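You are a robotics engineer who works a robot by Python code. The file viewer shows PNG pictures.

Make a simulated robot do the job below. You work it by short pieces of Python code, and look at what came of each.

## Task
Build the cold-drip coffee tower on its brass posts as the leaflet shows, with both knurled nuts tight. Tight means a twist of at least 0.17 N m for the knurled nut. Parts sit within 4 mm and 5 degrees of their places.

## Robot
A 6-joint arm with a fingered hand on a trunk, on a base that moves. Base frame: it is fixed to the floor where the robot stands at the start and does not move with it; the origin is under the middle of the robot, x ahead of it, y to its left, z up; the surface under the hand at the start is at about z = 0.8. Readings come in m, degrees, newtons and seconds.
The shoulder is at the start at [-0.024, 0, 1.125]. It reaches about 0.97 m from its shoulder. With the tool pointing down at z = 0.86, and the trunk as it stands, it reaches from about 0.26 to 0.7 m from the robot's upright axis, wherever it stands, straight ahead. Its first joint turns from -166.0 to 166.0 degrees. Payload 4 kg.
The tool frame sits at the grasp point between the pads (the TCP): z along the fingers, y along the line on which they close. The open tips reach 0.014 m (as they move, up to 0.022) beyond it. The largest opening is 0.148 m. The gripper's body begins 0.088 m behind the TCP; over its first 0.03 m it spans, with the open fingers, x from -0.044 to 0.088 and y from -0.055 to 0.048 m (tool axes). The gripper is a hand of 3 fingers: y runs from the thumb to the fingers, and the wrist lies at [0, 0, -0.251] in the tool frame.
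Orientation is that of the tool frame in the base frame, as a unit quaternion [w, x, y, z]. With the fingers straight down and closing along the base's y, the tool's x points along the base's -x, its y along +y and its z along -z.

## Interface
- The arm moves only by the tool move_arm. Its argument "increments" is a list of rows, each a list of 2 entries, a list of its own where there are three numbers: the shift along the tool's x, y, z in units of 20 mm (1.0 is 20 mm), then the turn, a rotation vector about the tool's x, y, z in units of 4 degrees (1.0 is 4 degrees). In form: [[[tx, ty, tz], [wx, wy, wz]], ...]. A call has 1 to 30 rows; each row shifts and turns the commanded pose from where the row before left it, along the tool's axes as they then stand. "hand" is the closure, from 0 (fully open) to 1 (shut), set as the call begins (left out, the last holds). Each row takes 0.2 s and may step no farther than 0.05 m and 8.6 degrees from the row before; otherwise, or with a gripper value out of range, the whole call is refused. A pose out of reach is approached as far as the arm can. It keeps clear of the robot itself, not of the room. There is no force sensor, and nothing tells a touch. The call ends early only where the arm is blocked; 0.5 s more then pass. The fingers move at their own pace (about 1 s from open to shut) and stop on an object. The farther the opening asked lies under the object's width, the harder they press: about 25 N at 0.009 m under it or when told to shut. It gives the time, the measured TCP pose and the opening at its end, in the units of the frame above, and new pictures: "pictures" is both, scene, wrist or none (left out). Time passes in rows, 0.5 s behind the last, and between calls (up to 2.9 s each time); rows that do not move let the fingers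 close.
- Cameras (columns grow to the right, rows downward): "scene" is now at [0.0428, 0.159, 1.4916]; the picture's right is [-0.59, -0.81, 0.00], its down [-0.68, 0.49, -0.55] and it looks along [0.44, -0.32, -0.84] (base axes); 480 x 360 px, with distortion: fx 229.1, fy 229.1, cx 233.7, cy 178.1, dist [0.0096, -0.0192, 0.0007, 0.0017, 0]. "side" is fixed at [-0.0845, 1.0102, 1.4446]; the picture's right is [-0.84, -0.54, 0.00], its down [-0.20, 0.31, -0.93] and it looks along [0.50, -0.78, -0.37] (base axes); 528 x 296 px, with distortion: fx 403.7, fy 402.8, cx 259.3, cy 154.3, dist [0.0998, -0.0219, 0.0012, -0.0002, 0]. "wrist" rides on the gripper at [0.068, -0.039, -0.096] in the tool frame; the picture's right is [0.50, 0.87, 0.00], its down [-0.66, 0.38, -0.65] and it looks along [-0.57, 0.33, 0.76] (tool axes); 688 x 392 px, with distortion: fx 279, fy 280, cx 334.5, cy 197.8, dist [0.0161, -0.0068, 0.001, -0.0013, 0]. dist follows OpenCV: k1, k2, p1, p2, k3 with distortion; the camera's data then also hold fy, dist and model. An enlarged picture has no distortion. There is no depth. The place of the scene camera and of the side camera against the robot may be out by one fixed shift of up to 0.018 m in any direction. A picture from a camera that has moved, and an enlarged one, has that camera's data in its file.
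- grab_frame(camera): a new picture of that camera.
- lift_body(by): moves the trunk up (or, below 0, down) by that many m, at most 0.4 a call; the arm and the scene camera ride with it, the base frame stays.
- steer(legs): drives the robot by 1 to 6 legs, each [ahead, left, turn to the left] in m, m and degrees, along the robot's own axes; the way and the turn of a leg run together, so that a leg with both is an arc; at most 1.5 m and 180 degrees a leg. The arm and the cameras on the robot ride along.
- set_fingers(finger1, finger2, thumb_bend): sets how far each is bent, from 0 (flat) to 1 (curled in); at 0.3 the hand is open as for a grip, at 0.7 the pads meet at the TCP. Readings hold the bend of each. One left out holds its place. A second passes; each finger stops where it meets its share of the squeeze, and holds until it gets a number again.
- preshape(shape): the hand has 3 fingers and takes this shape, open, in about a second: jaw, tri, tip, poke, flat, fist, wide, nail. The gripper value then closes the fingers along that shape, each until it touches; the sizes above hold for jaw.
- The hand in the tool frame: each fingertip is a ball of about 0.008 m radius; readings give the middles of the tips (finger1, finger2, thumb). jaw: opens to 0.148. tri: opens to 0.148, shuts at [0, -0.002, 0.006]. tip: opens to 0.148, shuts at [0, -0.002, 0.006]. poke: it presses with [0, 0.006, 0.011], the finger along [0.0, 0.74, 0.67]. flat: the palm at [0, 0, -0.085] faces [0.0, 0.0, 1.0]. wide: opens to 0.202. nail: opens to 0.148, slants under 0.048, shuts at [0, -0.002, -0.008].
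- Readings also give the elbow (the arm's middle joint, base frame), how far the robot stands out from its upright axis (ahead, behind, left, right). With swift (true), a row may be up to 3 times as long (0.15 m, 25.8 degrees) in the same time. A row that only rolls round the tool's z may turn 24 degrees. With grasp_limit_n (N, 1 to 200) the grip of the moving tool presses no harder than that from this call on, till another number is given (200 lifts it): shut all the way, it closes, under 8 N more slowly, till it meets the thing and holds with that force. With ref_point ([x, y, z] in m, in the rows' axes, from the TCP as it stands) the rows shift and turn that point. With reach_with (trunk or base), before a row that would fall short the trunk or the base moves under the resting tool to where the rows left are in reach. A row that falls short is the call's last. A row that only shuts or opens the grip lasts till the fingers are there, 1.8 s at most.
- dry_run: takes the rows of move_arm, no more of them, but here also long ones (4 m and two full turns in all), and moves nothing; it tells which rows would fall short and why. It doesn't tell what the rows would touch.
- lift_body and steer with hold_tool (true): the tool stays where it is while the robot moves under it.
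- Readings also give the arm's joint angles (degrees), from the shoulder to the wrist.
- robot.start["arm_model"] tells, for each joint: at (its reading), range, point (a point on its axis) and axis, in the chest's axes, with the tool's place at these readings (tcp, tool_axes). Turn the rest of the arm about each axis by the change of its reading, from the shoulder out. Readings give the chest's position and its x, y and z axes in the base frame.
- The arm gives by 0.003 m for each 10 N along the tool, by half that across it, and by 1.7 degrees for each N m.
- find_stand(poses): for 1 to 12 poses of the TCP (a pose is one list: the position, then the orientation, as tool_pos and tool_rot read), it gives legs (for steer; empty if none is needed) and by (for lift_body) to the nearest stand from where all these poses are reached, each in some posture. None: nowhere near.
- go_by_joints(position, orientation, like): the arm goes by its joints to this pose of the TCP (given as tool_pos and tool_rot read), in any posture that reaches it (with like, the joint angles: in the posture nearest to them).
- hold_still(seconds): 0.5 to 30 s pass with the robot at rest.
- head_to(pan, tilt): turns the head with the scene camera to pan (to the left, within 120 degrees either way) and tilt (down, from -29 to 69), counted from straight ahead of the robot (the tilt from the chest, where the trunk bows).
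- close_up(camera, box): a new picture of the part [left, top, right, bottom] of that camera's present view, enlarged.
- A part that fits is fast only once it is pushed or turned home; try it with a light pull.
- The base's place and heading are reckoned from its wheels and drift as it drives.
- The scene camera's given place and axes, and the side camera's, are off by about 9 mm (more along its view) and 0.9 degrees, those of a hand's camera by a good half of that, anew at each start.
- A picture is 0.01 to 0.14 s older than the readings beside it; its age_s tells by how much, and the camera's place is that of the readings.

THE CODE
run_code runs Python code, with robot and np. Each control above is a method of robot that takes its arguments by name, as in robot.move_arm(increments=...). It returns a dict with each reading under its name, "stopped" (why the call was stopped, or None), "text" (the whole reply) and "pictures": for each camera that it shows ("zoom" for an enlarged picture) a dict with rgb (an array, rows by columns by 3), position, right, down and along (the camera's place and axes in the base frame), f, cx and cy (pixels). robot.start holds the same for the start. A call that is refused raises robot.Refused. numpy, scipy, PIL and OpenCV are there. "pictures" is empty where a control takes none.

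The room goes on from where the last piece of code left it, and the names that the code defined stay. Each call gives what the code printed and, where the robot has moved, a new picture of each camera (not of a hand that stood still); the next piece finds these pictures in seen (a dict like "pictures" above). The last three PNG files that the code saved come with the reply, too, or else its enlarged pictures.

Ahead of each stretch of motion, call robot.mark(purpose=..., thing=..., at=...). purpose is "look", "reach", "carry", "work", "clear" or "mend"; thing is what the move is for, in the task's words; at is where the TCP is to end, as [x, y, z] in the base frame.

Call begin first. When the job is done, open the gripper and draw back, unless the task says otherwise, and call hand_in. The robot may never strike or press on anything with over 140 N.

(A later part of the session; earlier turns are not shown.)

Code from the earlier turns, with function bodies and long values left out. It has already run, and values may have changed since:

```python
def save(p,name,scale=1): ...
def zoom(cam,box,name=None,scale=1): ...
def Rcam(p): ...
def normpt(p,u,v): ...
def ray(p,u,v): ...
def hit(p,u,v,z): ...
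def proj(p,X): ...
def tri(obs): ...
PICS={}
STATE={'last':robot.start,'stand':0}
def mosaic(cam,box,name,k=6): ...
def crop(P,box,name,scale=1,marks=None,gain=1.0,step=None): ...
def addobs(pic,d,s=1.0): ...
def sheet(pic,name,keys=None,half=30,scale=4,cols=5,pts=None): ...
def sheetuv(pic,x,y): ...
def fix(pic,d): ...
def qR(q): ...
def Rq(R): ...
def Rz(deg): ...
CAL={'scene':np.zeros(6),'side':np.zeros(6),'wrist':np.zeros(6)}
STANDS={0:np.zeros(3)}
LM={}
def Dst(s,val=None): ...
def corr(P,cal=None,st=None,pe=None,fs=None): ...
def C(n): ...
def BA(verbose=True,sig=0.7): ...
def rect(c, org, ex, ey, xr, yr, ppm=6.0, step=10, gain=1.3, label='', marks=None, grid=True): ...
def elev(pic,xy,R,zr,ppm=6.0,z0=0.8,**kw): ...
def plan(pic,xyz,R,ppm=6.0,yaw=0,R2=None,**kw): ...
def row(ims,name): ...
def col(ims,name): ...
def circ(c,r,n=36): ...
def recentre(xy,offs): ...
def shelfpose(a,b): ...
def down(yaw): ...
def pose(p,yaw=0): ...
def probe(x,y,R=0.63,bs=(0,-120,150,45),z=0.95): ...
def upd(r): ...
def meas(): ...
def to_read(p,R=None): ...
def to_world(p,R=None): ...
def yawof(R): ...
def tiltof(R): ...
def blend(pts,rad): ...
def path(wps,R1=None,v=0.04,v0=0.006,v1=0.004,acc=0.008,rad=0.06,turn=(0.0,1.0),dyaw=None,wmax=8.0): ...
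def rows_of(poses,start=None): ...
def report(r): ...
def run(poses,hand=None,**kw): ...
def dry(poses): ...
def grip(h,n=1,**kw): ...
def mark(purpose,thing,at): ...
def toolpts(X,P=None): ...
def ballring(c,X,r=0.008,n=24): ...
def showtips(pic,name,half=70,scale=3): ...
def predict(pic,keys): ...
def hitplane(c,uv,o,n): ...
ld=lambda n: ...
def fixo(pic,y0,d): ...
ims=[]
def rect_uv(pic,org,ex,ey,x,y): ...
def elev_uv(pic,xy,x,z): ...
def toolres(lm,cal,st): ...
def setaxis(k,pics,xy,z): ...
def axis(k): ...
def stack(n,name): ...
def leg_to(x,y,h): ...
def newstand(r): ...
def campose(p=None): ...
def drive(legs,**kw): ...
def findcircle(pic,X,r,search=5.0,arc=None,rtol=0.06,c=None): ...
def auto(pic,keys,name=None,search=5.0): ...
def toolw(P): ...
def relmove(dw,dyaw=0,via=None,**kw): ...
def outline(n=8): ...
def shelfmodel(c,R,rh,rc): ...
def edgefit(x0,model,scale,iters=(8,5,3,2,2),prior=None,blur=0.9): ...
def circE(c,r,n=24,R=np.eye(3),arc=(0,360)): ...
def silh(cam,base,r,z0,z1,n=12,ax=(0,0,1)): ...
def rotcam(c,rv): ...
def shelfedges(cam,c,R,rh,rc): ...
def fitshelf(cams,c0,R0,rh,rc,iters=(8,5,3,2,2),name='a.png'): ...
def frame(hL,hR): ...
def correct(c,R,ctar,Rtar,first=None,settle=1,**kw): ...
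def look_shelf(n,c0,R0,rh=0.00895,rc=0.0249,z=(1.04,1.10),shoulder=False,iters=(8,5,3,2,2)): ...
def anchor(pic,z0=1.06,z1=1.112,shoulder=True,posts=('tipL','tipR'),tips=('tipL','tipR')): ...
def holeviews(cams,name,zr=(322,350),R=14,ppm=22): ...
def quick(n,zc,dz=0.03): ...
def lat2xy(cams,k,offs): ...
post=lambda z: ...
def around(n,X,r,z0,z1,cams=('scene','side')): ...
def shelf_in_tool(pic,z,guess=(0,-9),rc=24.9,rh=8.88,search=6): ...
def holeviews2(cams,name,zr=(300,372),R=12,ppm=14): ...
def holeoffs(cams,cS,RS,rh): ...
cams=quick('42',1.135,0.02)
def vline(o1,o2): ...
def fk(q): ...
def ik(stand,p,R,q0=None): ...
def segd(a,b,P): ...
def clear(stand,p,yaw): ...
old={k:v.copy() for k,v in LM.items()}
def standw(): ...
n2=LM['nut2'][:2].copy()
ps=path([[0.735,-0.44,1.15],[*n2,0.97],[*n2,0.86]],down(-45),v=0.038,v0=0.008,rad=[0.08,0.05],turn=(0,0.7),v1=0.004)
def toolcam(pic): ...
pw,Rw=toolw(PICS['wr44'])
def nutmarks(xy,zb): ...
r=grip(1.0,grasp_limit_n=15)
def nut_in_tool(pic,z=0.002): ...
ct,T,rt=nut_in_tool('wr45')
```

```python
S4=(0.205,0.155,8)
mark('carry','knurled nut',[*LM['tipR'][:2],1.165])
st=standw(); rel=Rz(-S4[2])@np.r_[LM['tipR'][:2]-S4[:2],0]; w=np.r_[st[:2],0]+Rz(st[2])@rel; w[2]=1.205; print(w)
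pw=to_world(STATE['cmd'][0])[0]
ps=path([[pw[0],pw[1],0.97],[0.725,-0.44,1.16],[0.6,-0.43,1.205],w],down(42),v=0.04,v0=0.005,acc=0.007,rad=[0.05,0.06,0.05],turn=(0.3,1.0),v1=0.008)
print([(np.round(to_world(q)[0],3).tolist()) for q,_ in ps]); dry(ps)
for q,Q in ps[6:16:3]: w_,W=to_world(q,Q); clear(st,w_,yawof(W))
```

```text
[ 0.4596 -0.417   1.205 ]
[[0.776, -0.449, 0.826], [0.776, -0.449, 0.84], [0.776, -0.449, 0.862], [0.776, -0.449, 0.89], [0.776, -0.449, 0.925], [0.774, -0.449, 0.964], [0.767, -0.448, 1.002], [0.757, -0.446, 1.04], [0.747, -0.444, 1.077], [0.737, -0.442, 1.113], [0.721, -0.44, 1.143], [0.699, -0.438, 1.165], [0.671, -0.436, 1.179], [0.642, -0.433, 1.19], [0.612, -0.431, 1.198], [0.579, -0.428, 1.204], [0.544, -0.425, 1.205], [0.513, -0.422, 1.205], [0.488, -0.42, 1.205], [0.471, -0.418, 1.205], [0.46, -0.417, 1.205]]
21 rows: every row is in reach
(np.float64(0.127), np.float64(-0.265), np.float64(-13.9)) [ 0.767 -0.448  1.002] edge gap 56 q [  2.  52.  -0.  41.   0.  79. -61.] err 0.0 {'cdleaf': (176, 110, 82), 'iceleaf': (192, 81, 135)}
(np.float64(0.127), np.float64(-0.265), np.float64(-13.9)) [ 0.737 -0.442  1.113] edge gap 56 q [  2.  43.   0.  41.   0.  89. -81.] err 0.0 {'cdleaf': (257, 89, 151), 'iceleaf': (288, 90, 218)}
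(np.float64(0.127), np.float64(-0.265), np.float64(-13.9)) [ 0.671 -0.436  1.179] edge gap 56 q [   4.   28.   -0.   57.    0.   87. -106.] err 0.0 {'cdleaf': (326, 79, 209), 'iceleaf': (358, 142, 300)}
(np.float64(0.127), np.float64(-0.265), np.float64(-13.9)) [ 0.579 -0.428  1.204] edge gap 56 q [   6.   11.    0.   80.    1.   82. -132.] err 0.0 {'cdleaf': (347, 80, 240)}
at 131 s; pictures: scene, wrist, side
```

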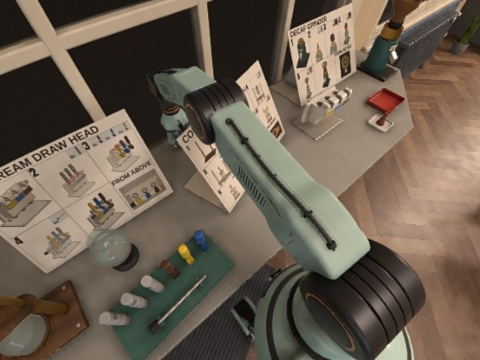

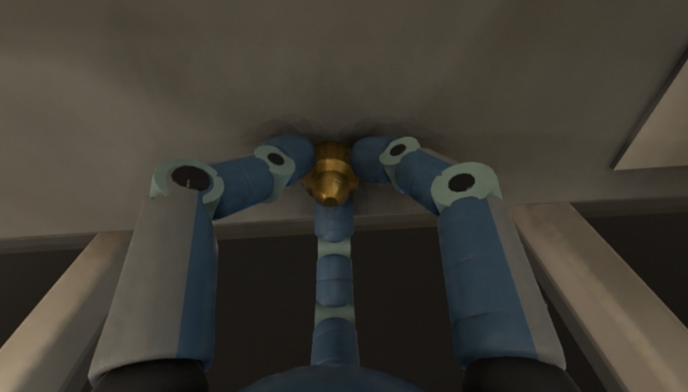

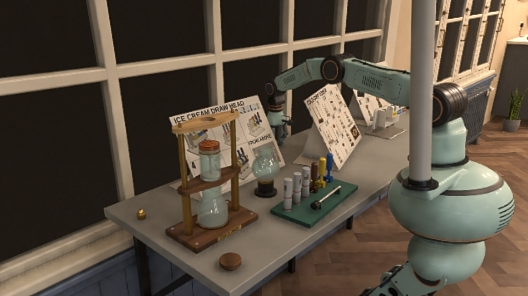

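```python
r=run(ps,pictures='wrist'); save(r['pictures']['wrist'],'a.png')
assert r['gripper_width']>0.018 and not r['stopped']
lg=leg_to(*S4); print(lg)
r=drive([lg])
```

```text
t 136.2 stopped None | world [ 0.4594 -0.4182  1.2043] yaw 41.82 tilt [ 0.15 -0.07] | meas-cmd mm [-0.2 -1.3 -0.7] deg [-0.07 -0.15 -0.18]
   width 0.0215 tips [[0.014, 0.0068, 0.0064], [-0.0156, 0.0085, 0.0051], [0.0003, -0.0192, 0.0065]] q [12.1, -6.8, 0.0, 102.9, 1.7, 76.3, -158.1] trunk [-0.275, 0.042]
[0.056843708285297216, 0.4256911151241801, 21.926320951347243]
None 140.7 [0.2057, 0.1497, 7.8] [0.1508, 0.1449, 1.1289] [[0.9821, 0.1343, -0.1322], [-0.1355, 0.9908, -0.0002], [0.131, 0.0181, 0.9912]] [0.5682, 0.129, 1.2043] [0.5674 0.1274 1.2054] [0.414, 0.278, 0.353, 0.26]
at 141 s; pictures: scene, wrist, side, a.png
```

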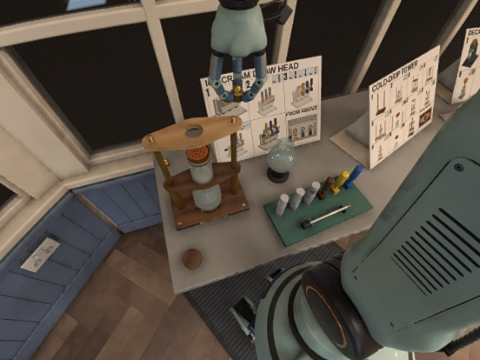

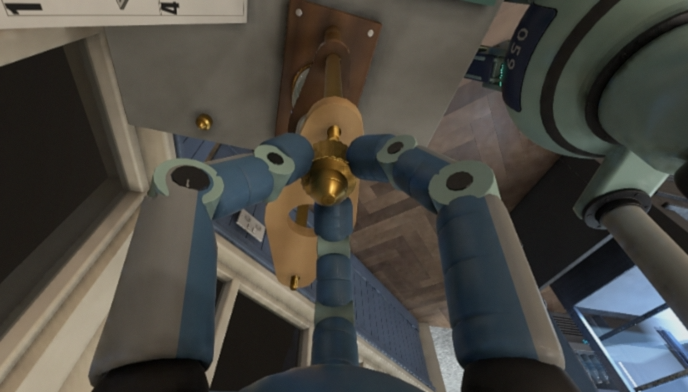

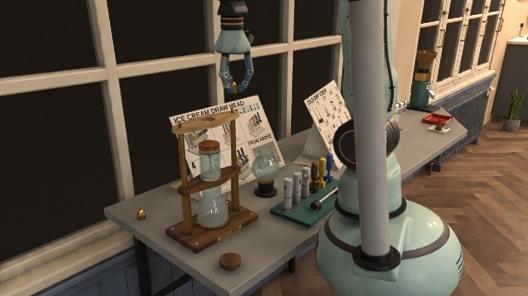

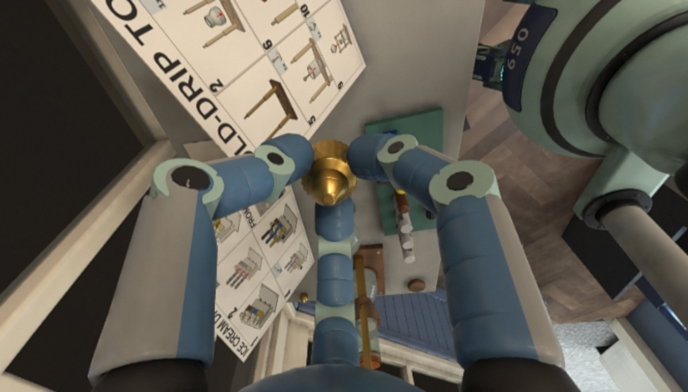

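```python
mosaic('scene',[135,75,330,240],'sc46'); mosaic('wrist',[275,0,395,230],'wr46'); mosaic('wrist',[180,100,230,145],'wr46b'); mosaic('side',[200,65,270,125],'sd46')
col([auto('sc46',['SFL','SFR','p1','p2','p3'],search=10),auto('wr46',['SFR','SBR'],search=10)],'a.png')
predict('sc46',['tipL','tipR','iceTL','iceTR']); predict('wr46',['tipR']); predict('wr46b',['nut1'])
sheet('sc46','s1.png',keys=['tipL','tipR','iceTL','iceTR'],half=40,scale=3,cols=4); sheet('wr46','s2.png',keys=['tipR'],half=120,scale=1,cols=4); sheet('wr46b','s3.png',half=60,scale=2,cols=4); stack(3,'b.png')
```

```text
sc46 SFL [-0.77  3.22] 4.28 2.57
sc46 SFR [-2.64  3.6 ] 4.35 2.63
sc46 p1 [-3.36  4.52] 11.94 2.34
sc46 p2 [-3.96  4.49] 11.88 2.31
sc46 p3 [-4.27  4.49] 11.89 2.3
wr46 SFR [-3.54  1.75] 4.21 3.62
wr46 SBR [-3.39  0.62] 4.33 3.56
at 141 s; pictures: a.png, b.png
```

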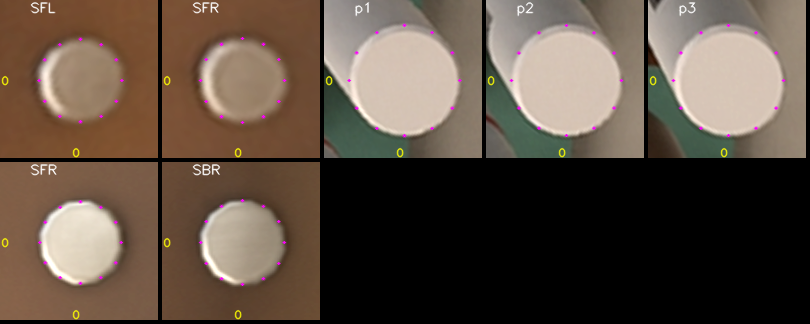

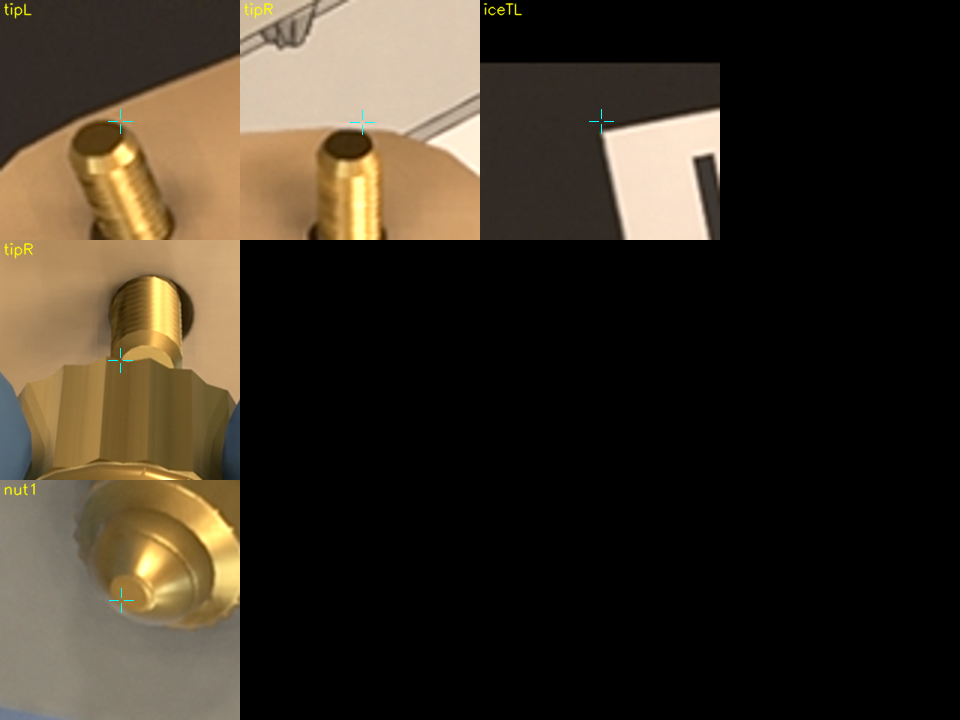

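```python
import inspect
fixo('sc46',0,dict(tipL=(98,137),tipR=(348,145),iceTL=(602,132)))
fixo('wr46',240,dict(tipR=(148,364)))
fixo('wr46b',480,dict(nut1=(129,593)))
BA()
print({k:np.round(LM[k],4) for k in ['tipL','tipR','nut1']})
print(STANDS)
```

```text
sc0 23 rms 0.27 {}
sc1 12 rms 0.20 {}
sc21 5 rms 0.20 {}
sc21b 1 rms 0.03 {}
sc43 8 rms 0.29 {}
sc46 8 rms 0.20 {}
sc8 8 rms 0.17 {}
sd0 24 rms 0.24 {}
wr0 17 rms 0.43 {}
wr1 6 rms 0.11 {}
wr21 4 rms 0.22 {}
wr43 2 rms 0.22 {}
wr46 3 rms 0.30 {}
wr46b 1 rms 0.02 {}
wr6 3 rms 0.22 {}
wr7 7 rms 0.18 {}
wr8 4 rms 0.20 {}
scene [ 0.29 -0.49  0.31] [-1.8  4.1  2.8] 0.0002
side [-0.08 -0.24  0.32] [  2.4   5.3 -12. ] 0.0003
wrist [0.05 0.12 0.36] [ 0.2  3.1 -5.4] -0.0008
stand 1 [-0.   1.7] 0.31
stand 2 [-1.6  1.7] 0.35
stand 3 [0.7 2.1] -0.13
stand 4 [ 4.2 -3.5] 0.42
{'tipL': array([0.6027, 0.3151, 1.1457]), 'tipR': array([0.5709, 0.1376, 1.1456]), 'nut1': array([0.807 , 0.3024, 0.8294])}
{0: array([0., 0., 0.]), 1: array([-0.    ,  0.0017,  0.0053]), 2: array([-0.0016,  0.0017,  0.006 ]), 3: array([ 0.0007,  0.0021, -0.0023]), 4: array([ 0.0042, -0.0035,  0.0074])}
at 141 s; pictures: none, as the robot has not moved
```

```python
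TC=(LM['tipL'][:2]+LM['tipR'][:2])/2
print(TC)
P,R=STATE['cmd']
print(to_world(P), yawof(R))
try:
    print(toolw(STATE['last']))
except Exception as e: print('e',e)
print(campose())
cams=around(47,LM['tipR'][:2],0.035,1.12,1.23,cams=('scene','side','wrist'))
print(type(cams))
ims=[elev(c,LM['tipR'][:2],35,(320,430),ppm=6) for c in (cams.values() if isinstance(cams,dict) else cams)]
row(ims,'a.png')
```

```text
[0.5868 0.2264]
(array([0.5718, 0.1266, 1.2054]), None) 63.434362449546995
e 'right'
(array([0.5674, 0.1274, 1.2054]), array([[-0.4472, -0.8944,  0.0001],
       [-0.8944,  0.4472,  0.0006],
       [-0.0005,  0.0002, -1.    ]]))
Traceback (most recent call last):
  File "code105", line 9, in <module>
    cams=around(47,LM['tipR'][:2],0.035,1.12,1.23,cams=('scene','side','wrist'))
  File "code72", line 10, in around
    nm={'scene':'sc','side':'sd','wrist':'wr'}[cam]+n; mosaic(cam,[u[:,0].min()-3,u[:,1].min()-3,u[:,0].max()+3,u[:,1].max()+3],nm,k=4 if cam=='wrist' else 6); out.append(C(nm))
       ~~~~~~~~~~~~~~~~~~~~~~~~~~~~~~~~~~~~~~~~~~~~^~
TypeError: can only concatenate str (not "int") to str
at 141 s; pictures: none, as the robot has not moved
```

```python
cams=around('47',LM['tipR'][:2],0.035,1.12,1.23,cams=('scene','side','wrist'))
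ims=[elev(c,LM['tipR'][:2],35,(320,430),ppm=6) for c in cams]
row(ims,'a.png')
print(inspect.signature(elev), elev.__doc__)
import dis
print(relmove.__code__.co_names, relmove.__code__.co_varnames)
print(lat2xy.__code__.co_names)
```

```text
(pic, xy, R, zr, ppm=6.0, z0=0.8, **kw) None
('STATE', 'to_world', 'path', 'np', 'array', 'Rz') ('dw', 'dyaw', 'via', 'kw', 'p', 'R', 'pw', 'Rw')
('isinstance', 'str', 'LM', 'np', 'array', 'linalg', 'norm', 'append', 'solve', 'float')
at 141 s; pictures: a.png
```

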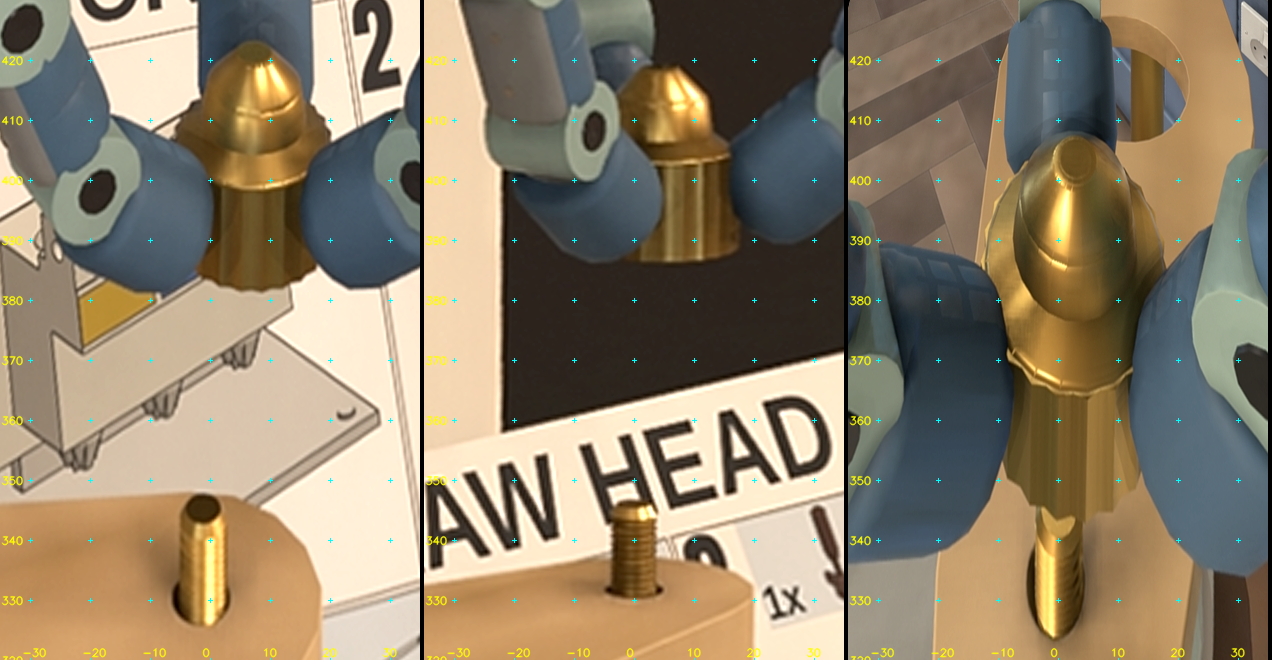

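```python
off=lat2xy(cams[:2],'tipR',[8.5,5.2]); print(off)
P,R=STATE['cmd']
pw=to_world(P)[0]
nut_w=pw+ (to_world(P,R)[1] if to_world(P,R)[1] is not None else R)@np.array([-0.0003,-0.001,0])
print(nut_w[:2]-LM['tipR'][:2])
```

```text
[  1.1251 -10.137 ]
[ 0.0019 -0.0112]
at 141 s; pictures: none, as the robot has not moved
```

```python
tgt=pw+np.array([-0.0013,0.0104,1.167-pw[2]])
mark('carry','knurled nut',[*LM['tipR'][:2],1.163])
poses=path([tgt+np.array([0,0,0.012]),tgt],v=0.012,rad=0.01)
poses+= [poses[-1]]*2
print(len(poses))
r=run(poses)
print(r['tool_pos'],r['joint angles'] if 'joint angles' in r else '',r['gripper_width'])
cams=around('48',LM['tipR'][:2],0.025,1.125,1.19,cams=('scene','side','wrist'))
ims=[elev(c,LM['tipR'][:2],22,(325,385),ppm=10,step=5) for c in cams]
row(ims,'a.png')
```

```text
6
t 141.9 stopped None | world [0.5709 0.1397 1.1645] yaw 63.92 tilt [0. 0.] | meas-cmd mm [ 0.5  2.7 -2.5] deg [-0.03  0.    0.07]
   width 0.0214 tips [[0.014, 0.0068, 0.0064], [-0.0156, 0.0085, 0.0051], [0.0003, -0.0192, 0.0065]] q [10.2, -5.8, 0.0, 108.4, 1.4, 69.9, -156.2] trunk [-0.275, 0.042]
[0.5666, 0.1405, 1.1645] [10.2, -5.8, 0.0, 108.4, 1.4, 69.9, -156.2] 0.0214
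at 142 s; pictures: scene, wrist, side, a.png
```

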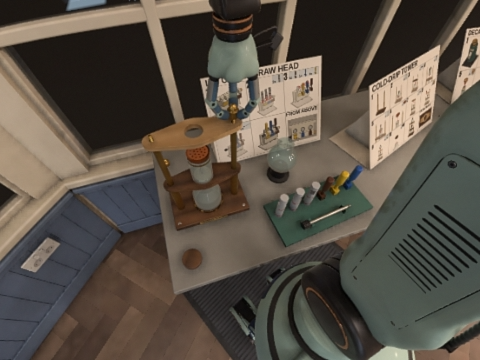

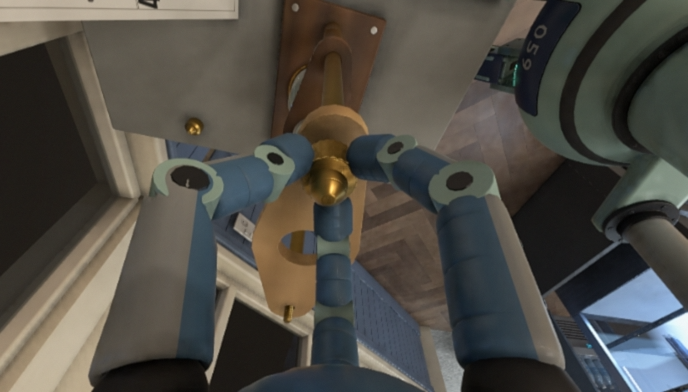

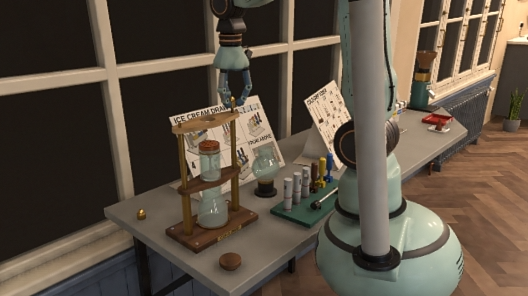

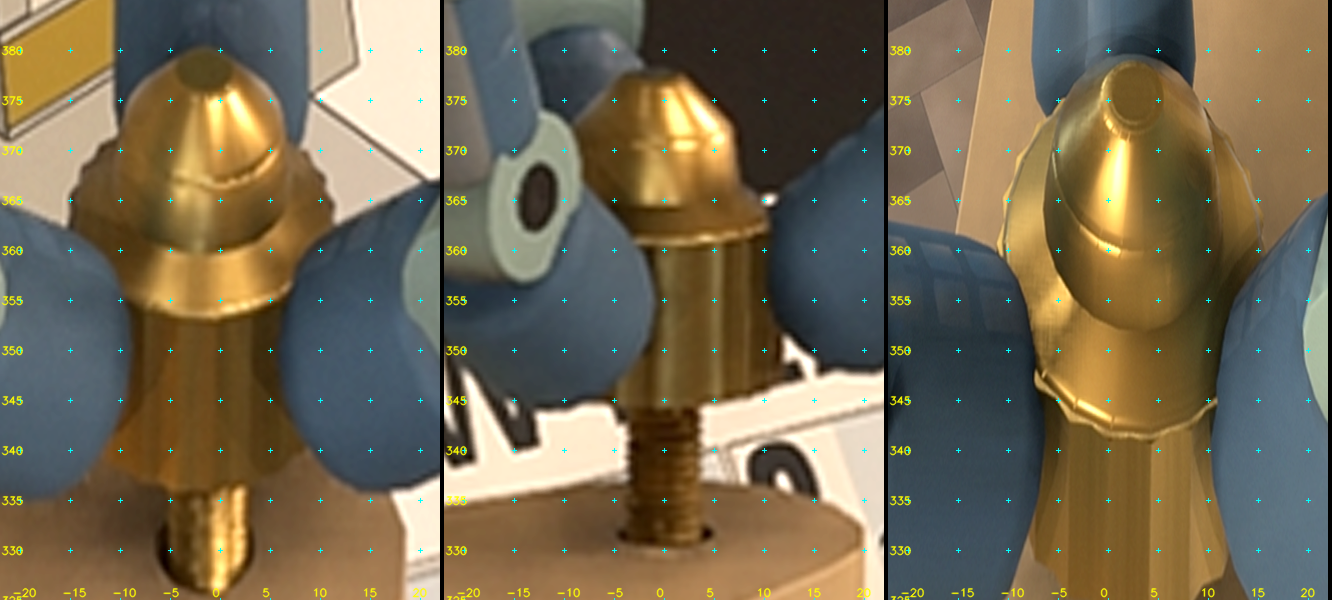

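```python
cw=around('48b',LM['tipR'][:2],0.03,0.85,1.19,cams=('wrist',))[0]
im=elev(cw,LM['tipR'][:2],30,(60,385),ppm=3,step=10)
im2=elev(cw,LM['tipR'][:2],22,(230,330),ppm=8,step=5)
row([im,im2],'a.png')
print(campose(), to_world(campose()[0]))
print(cw['position'])
```

```text
(array([0.5668, 0.1391, 1.164 ]), array([[-0.4467, -0.8947,  0.0009],
       [-0.8947,  0.4467, -0.0017],
       [ 0.0011, -0.0015, -1.    ]])) (array([0.5711, 0.1383, 1.164 ]), None)
[0.5762 0.0589 1.2657]
at 142 s; pictures: a.png
```

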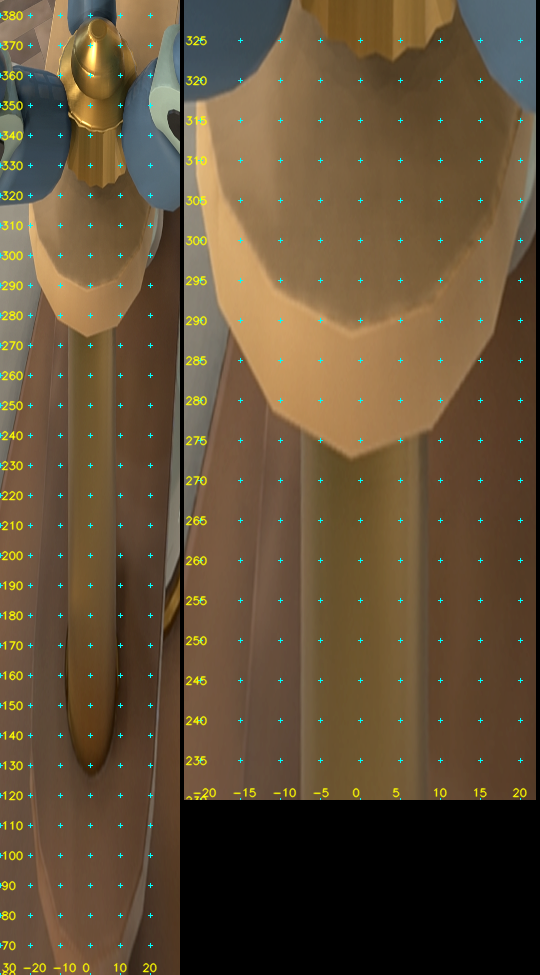

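```python
P,R=STATE['cmd']
d=np.array([-0.0014,0,0])
poses=[(P+d+np.array([0,0,dz]),R) for dz in (0.0,-0.0005,-0.002,-0.0035,-0.005,-0.005)]
r=run(poses)
cams=around('49',LM['tipR'][:2],0.025,1.125,1.19,cams=('scene','side','wrist'))
ims=[elev(c,LM['tipR'][:2],22,(325,385),ppm=10,step=5) for c in cams]
row(ims,'a.png')
print(to_world(campose()[0]),to_world(STATE['cmd'][0]))
```

```text
t 143.3 stopped None | world [0.5693 0.1383 1.1603] yaw 63.92 tilt [-0.1  -0.06] | meas-cmd mm [ 0.3  1.3 -1.7] deg [-0.09  0.1   0.07]
   width 0.0214 tips [[0.014, 0.0068, 0.0064], [-0.0156, 0.0085, 0.0051], [0.0003, -0.0192, 0.0065]] q [10.3, -5.9, 0.0, 109.2, 1.5, 69.2, -156.4] trunk [-0.275, 0.042]
(array([0.5693, 0.1385, 1.1614]), None) (array([0.5691, 0.137 , 1.162 ]), None)
at 143 s; pictures: scene, wrist, side, a.png
```

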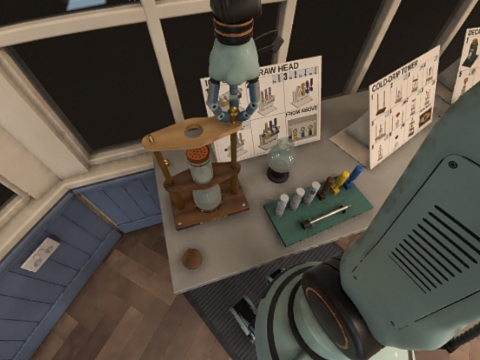

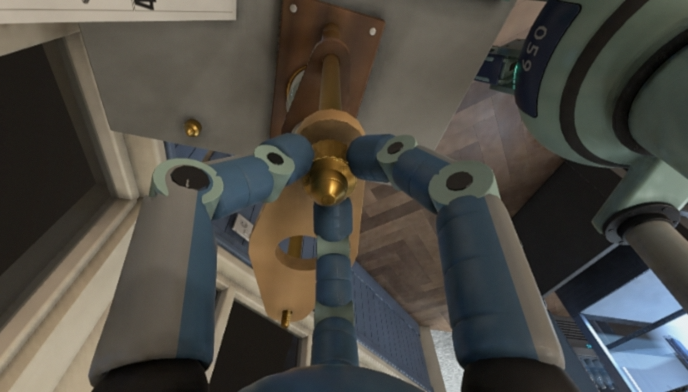

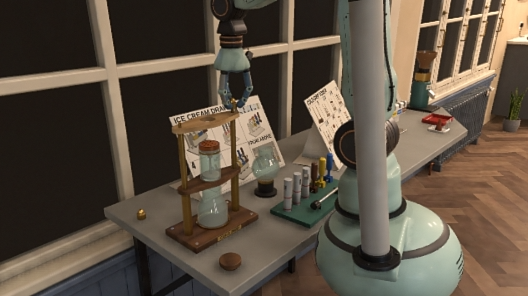

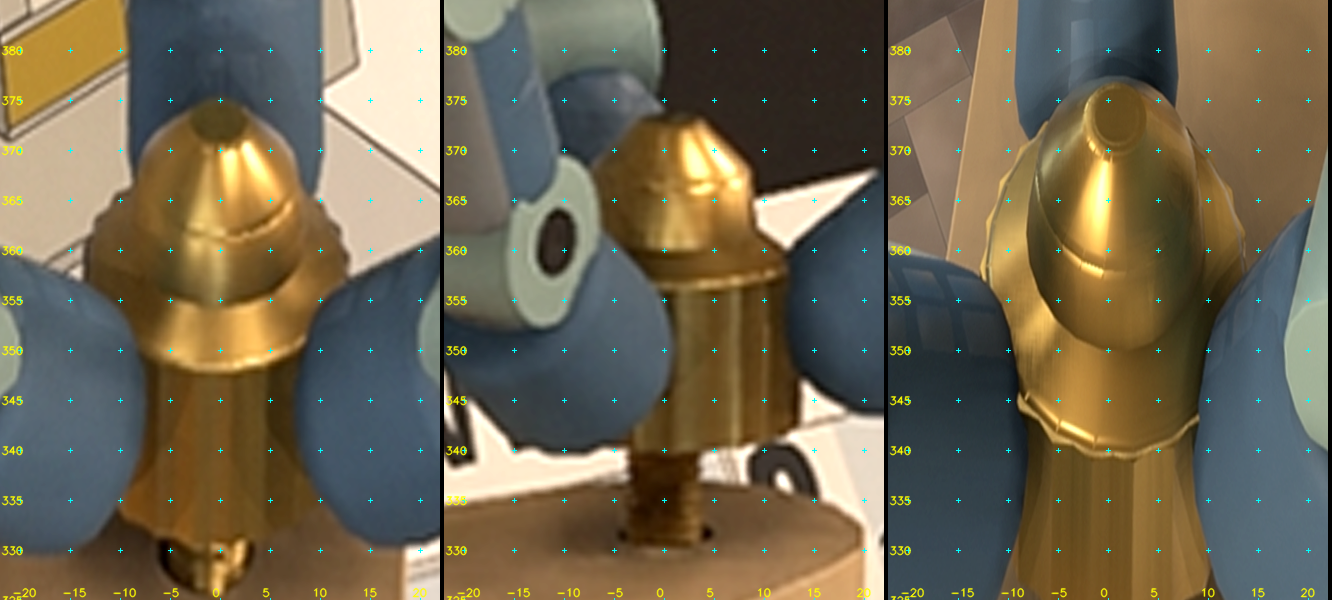

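```python
P,R=STATE['cmd']
d=np.array([0.0003,0.0006,0])
poses=[(P+d+np.array([0,0,dz]),R) for dz in (-0.001,-0.002,-0.003,-0.004,-0.004)]
r=run(poses)
def nutview(n,xy,z=(325,385),cams=('scene','side','wrist')):
    cs=around(n,xy,0.025,1.125,1.19,cams=cams)
    ims=[elev(c,xy,22,z,ppm=10,step=5) for c in cs]
    row(ims,'a.png')
    print('meas',np.round(to_world(campose()[0])[0],4),'cmd',np.round(to_world(STATE['cmd'][0])[0],4))
    return cs
cams=nutview('50',LM['tipR'][:2])
```

```text
t 144.4 stopped None | world [0.5697 0.1385 1.1569] yaw 63.92 tilt [0. 0.] | meas-cmd mm [ 0.4  0.9 -1.1] deg [-0.03  0.    0.07]
   width 0.021 tips [[0.014, 0.0068, 0.0064], [-0.0156, 0.0085, 0.0051], [0.0003, -0.0192, 0.0065]] q [10.1, -5.7, 0.0, 109.6, 1.4, 68.5, -156.3] trunk [-0.275, 0.042]
meas [0.5696 0.1395 1.1568] cmd [0.5694 0.1376 1.158 ]
at 144 s; pictures: scene, wrist, side, a.png
```

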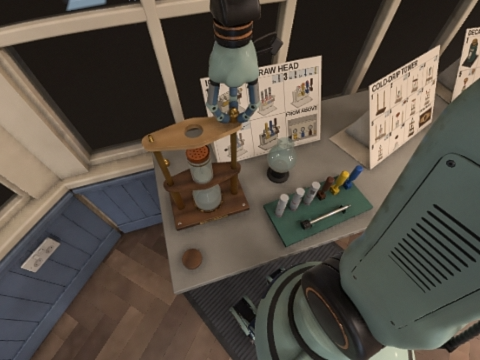

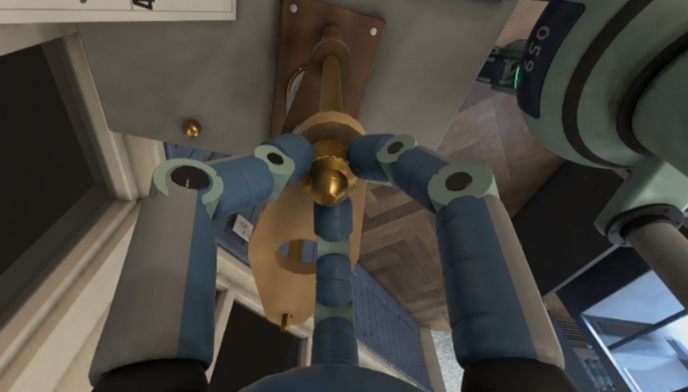

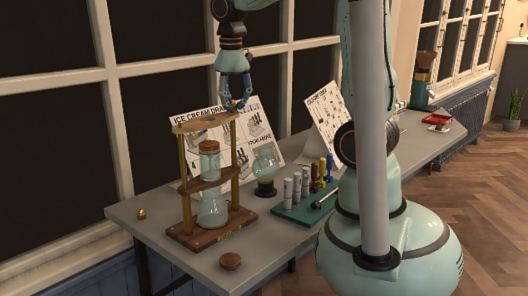

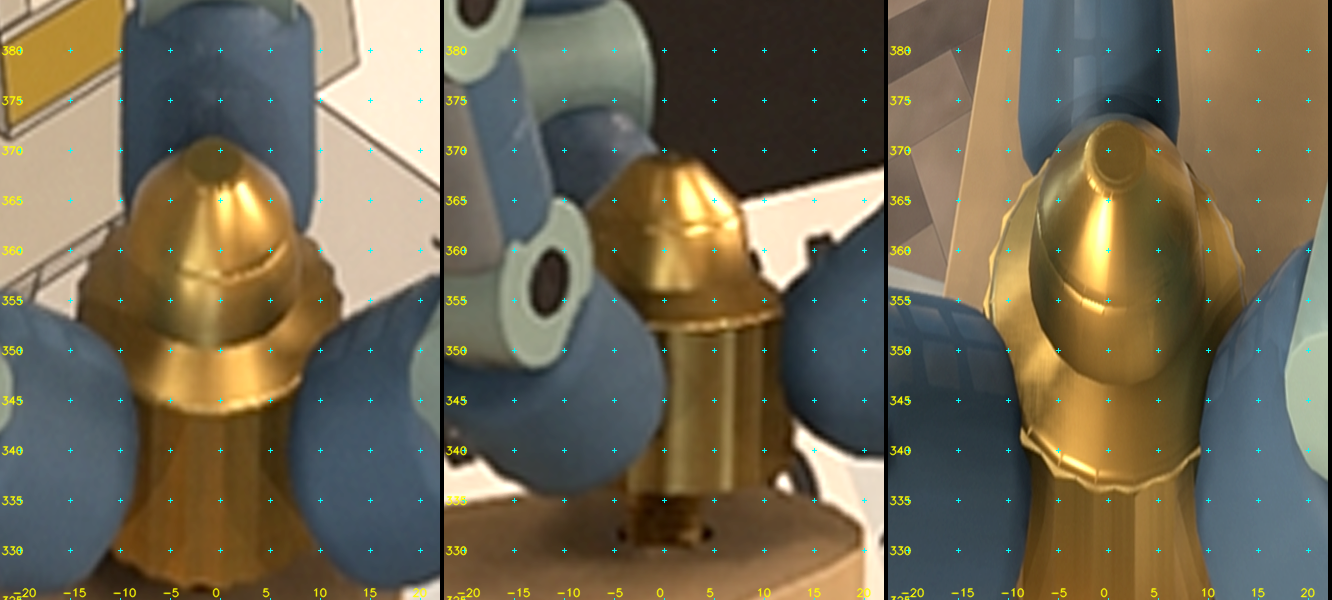

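```python
P,R=STATE['cmd']
poses=[(P+np.array([0,0,dz]),R) for dz in (-0.0015,-0.003,-0.004,-0.005,-0.005)]
r=run(poses)
cams=nutview('51',LM['tipR'][:2],z=(318,378))
```

```text
t 145.5 stopped None | world [0.5688 0.1404 1.1556] yaw 63.92 tilt [ 0.06 -0.1 ] | meas-cmd mm [-0.5  2.8  2.6] deg [-0.13 -0.06  0.07]
   width 0.0214 tips [[0.0135, 0.0082, 0.0058], [-0.0156, 0.0085, 0.0051], [0.0003, -0.0192, 0.0065]] q [9.9, -5.6, 0.0, 109.9, 1.3, 68.0, -156.0] trunk [-0.275, 0.042]
meas [0.5699 0.1381 1.153 ] cmd [0.5694 0.1376 1.153 ]
at 146 s; pictures: scene, wrist, side, a.png
```

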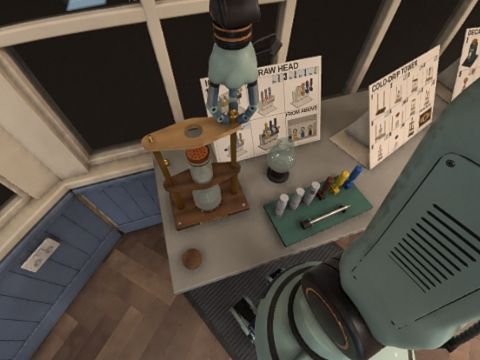

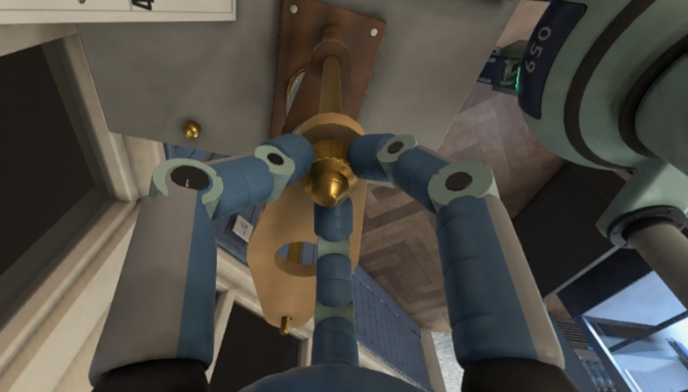

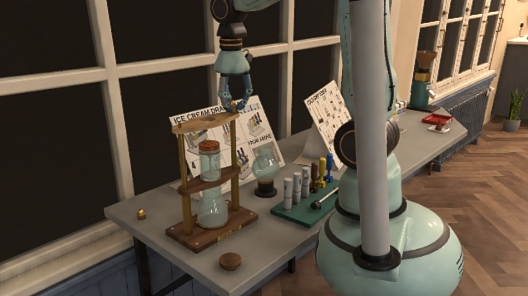

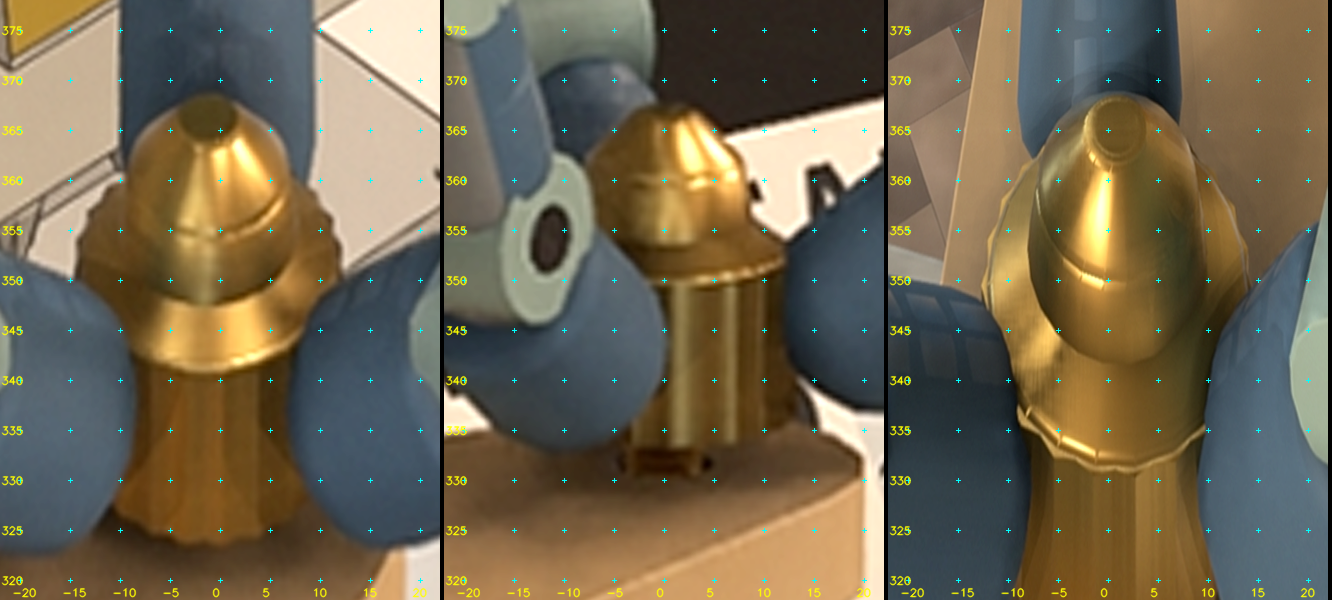

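```python
w=mosaic('wrist',[285,120,375,220],'wr51n',k=6)
try:
    o=nut_in_tool('wr51n'); print(type(o), o if not isinstance(o,np.ndarray) or o.size<10 else o.shape)
    if isinstance(o,np.ndarray) and o.size>10: row([o],'a.png')
except Exception as e: print('err',e)
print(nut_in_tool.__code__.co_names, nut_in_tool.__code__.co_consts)
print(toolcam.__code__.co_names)
```

```text
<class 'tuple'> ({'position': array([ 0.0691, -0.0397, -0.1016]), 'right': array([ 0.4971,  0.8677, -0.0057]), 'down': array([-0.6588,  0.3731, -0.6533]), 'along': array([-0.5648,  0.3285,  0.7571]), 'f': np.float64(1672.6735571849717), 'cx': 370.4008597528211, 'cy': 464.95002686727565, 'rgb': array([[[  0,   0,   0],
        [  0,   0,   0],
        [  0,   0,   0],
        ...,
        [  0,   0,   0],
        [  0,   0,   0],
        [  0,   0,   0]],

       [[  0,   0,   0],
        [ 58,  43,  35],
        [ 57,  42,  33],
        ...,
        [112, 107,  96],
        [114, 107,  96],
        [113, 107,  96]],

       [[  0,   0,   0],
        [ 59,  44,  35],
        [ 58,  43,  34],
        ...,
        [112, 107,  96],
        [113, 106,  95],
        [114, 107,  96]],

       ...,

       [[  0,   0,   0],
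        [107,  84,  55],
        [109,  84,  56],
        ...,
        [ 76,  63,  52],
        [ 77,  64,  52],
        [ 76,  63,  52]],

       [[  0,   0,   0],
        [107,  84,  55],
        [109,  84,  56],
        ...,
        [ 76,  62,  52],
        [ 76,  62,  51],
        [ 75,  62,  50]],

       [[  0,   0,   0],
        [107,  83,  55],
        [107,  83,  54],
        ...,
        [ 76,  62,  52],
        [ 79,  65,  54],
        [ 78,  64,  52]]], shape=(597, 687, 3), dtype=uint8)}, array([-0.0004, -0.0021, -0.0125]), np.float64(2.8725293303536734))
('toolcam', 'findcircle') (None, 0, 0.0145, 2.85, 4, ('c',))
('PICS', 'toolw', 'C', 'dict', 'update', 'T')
at 146 s; pictures: 872_zoom.png, 873_zoom.png
```

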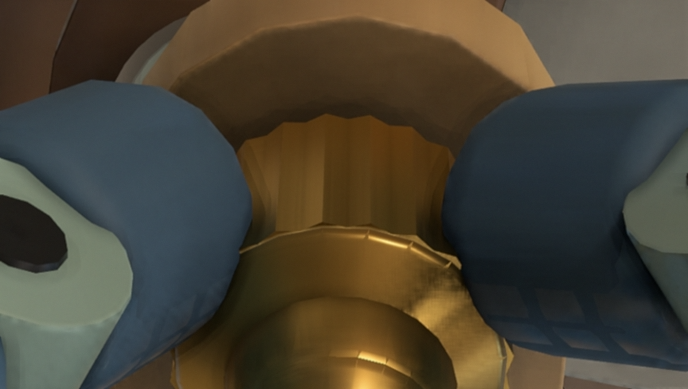

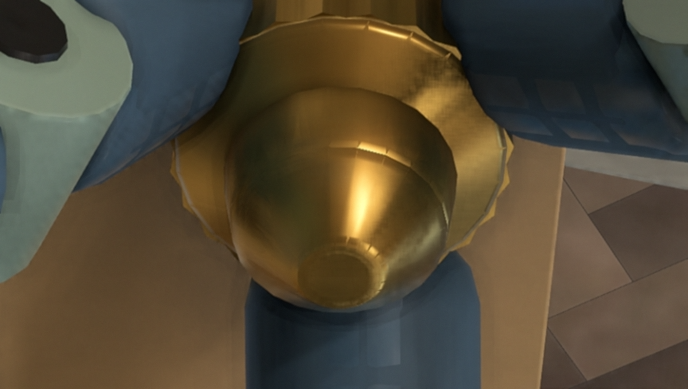

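```python
from scipy.spatial.transform import Rotation as Rot
AX=np.array([-0.0002,-0.0018,0.0])
def roll(steps,dz=0.0,ax=None,hand=None,extra=0,**kw):
    # steps: list of degrees about tool z (positive = clockwise from above); dz: total shift along tool z
    ax=AX if ax is None else ax
    P,R=STATE['cmd']; P=P.copy(); R=R.copy()
    tot=sum(abs(s) for s in steps) or 1
    poses=[]
    c=P+R@ax
    for s in steps:
        c=c+R[:,2]*dz*abs(s)/tot
        R=R@Rot.from_rotvec([0,0,np.radians(s)]).as_matrix()
        poses.append((c-R@ax,R.copy()))
    poses+=[poses[-1]]*extra
    return poses
mark('work','knurled nut',[*LM['tipR'][:2],1.153])
steps=[10]+[20]*15+[10]
poses=roll(steps,dz=0.0008)
try:
    r=run(poses)
except robot.Refused as e:
    print('refused',e)
    r=run(poses,swift=True)
cams=nutview('52',LM['tipR'][:2],z=(318,378))
```

```text
t 149.3 stopped None | world [0.5694 0.1373 1.1531] yaw 103.98 tilt [0.3 0.2] | meas-cmd mm [0.1 0.9 0.9] deg [ 0.17 -0.3   0.12]
   width 0.0223 tips [[0.0137, 0.0078, 0.0062], [-0.0167, 0.0084, 0.0048], [0.0007, -0.0184, 0.0058]] q [10.4, -5.6, 0.0, 110.2, 1.6, 67.7, 163.2] trunk [-0.275, 0.042]
meas [0.5694 0.1367 1.1531] cmd [0.5694 0.1364 1.1522]
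at 149 s; pictures: scene, wrist, side, a.png
```

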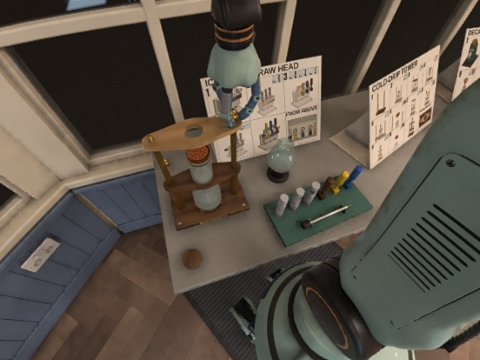

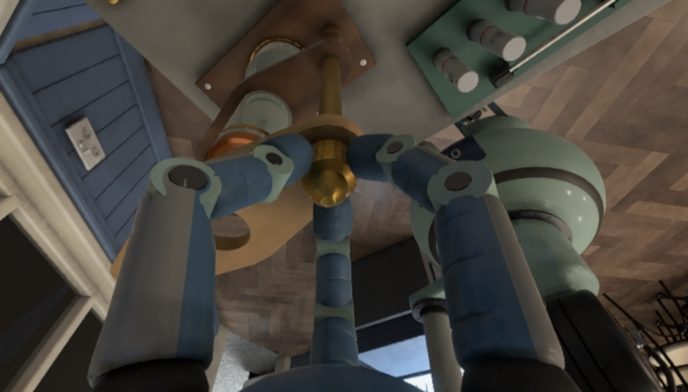

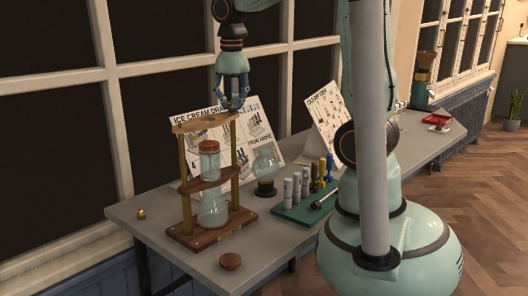

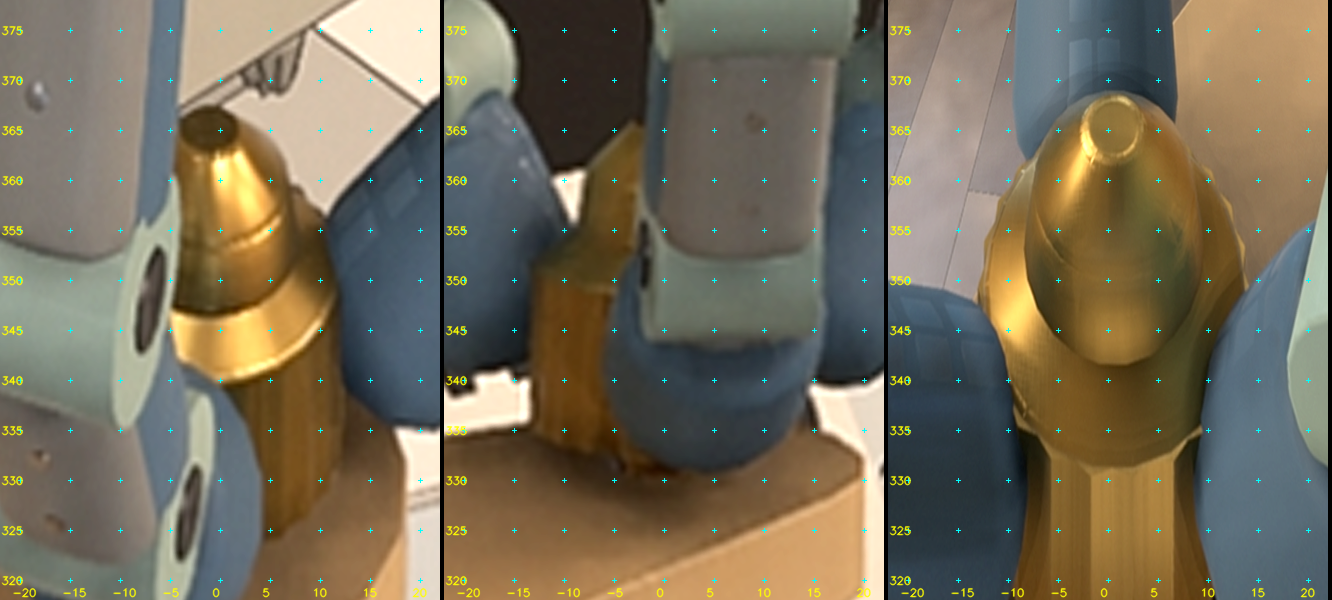

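```python
P,R=STATE['cmd']
NUTC=P+R@AX
print(np.round(to_world(NUTC)[0],4), LM['tipR'])
AX=np.array([-0.0002,-0.0012,0.0])
def roll(steps,z1=None,extra=0):
    P,R=STATE['cmd']; R=R.copy()
    tot=sum(abs(s) for s in steps) or 1
    z0=P[2]; z1=z0 if z1 is None else z1
    poses=[]; a=0
    for s in steps:
        if s==0 and a==0: poses.append((P.copy(),R.copy())); continue
        a+=abs(s)
        R=R@Rot.from_rotvec([0,0,np.radians(s)]).as_matrix()
        p=NUTC-R@AX; p[2]=z0+(z1-z0)*a/tot
        poses.append((p,R.copy()))
    poses+=[poses[-1]]*extra
    return poses
def steps_for(total,mx=23.0):
    s=np.sign(total); T=abs(total)
    n=int(np.ceil((T)/mx))+1
    w=np.ones(n); w[0]=w[-1]=0.5
    if n<=2: w=np.ones(n)
    return list(s*T*w/w.sum())
def q7(): return STATE['last']['joint angles'][6] if 'joint angles' in STATE['last'] else None
print(q7())
r=run(roll([0]+steps_for(-(q7()+165)),z1=1.1528),hand=0.77)
cams=nutview('53',LM['tipR'][:2],z=(318,378))
```

```text
[0.5711 0.137  1.1522] [0.5709 0.1376 1.1456]
163.2
t 153.8 stopped None | world [0.5708 0.1412 1.1517] yaw 72.28 tilt [ 0.07 -0.09] | meas-cmd mm [ 1.   4.  -1.1] deg [-0.12 -0.06  0.23]
   width 0.0331 tips [[0.0227, 0.012, 0.0056], [-0.0204, 0.0112, 0.006], [-0.0002, -0.0245, 0.006]] q [9.9, -5.4, 0.0, 110.2, 1.3, 67.6, -164.4] trunk [-0.275, 0.042]
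meas [0.5712 0.1396 1.1518] cmd [0.5699 0.1372 1.1528]
at 154 s; pictures: scene, wrist, side, a.png
```

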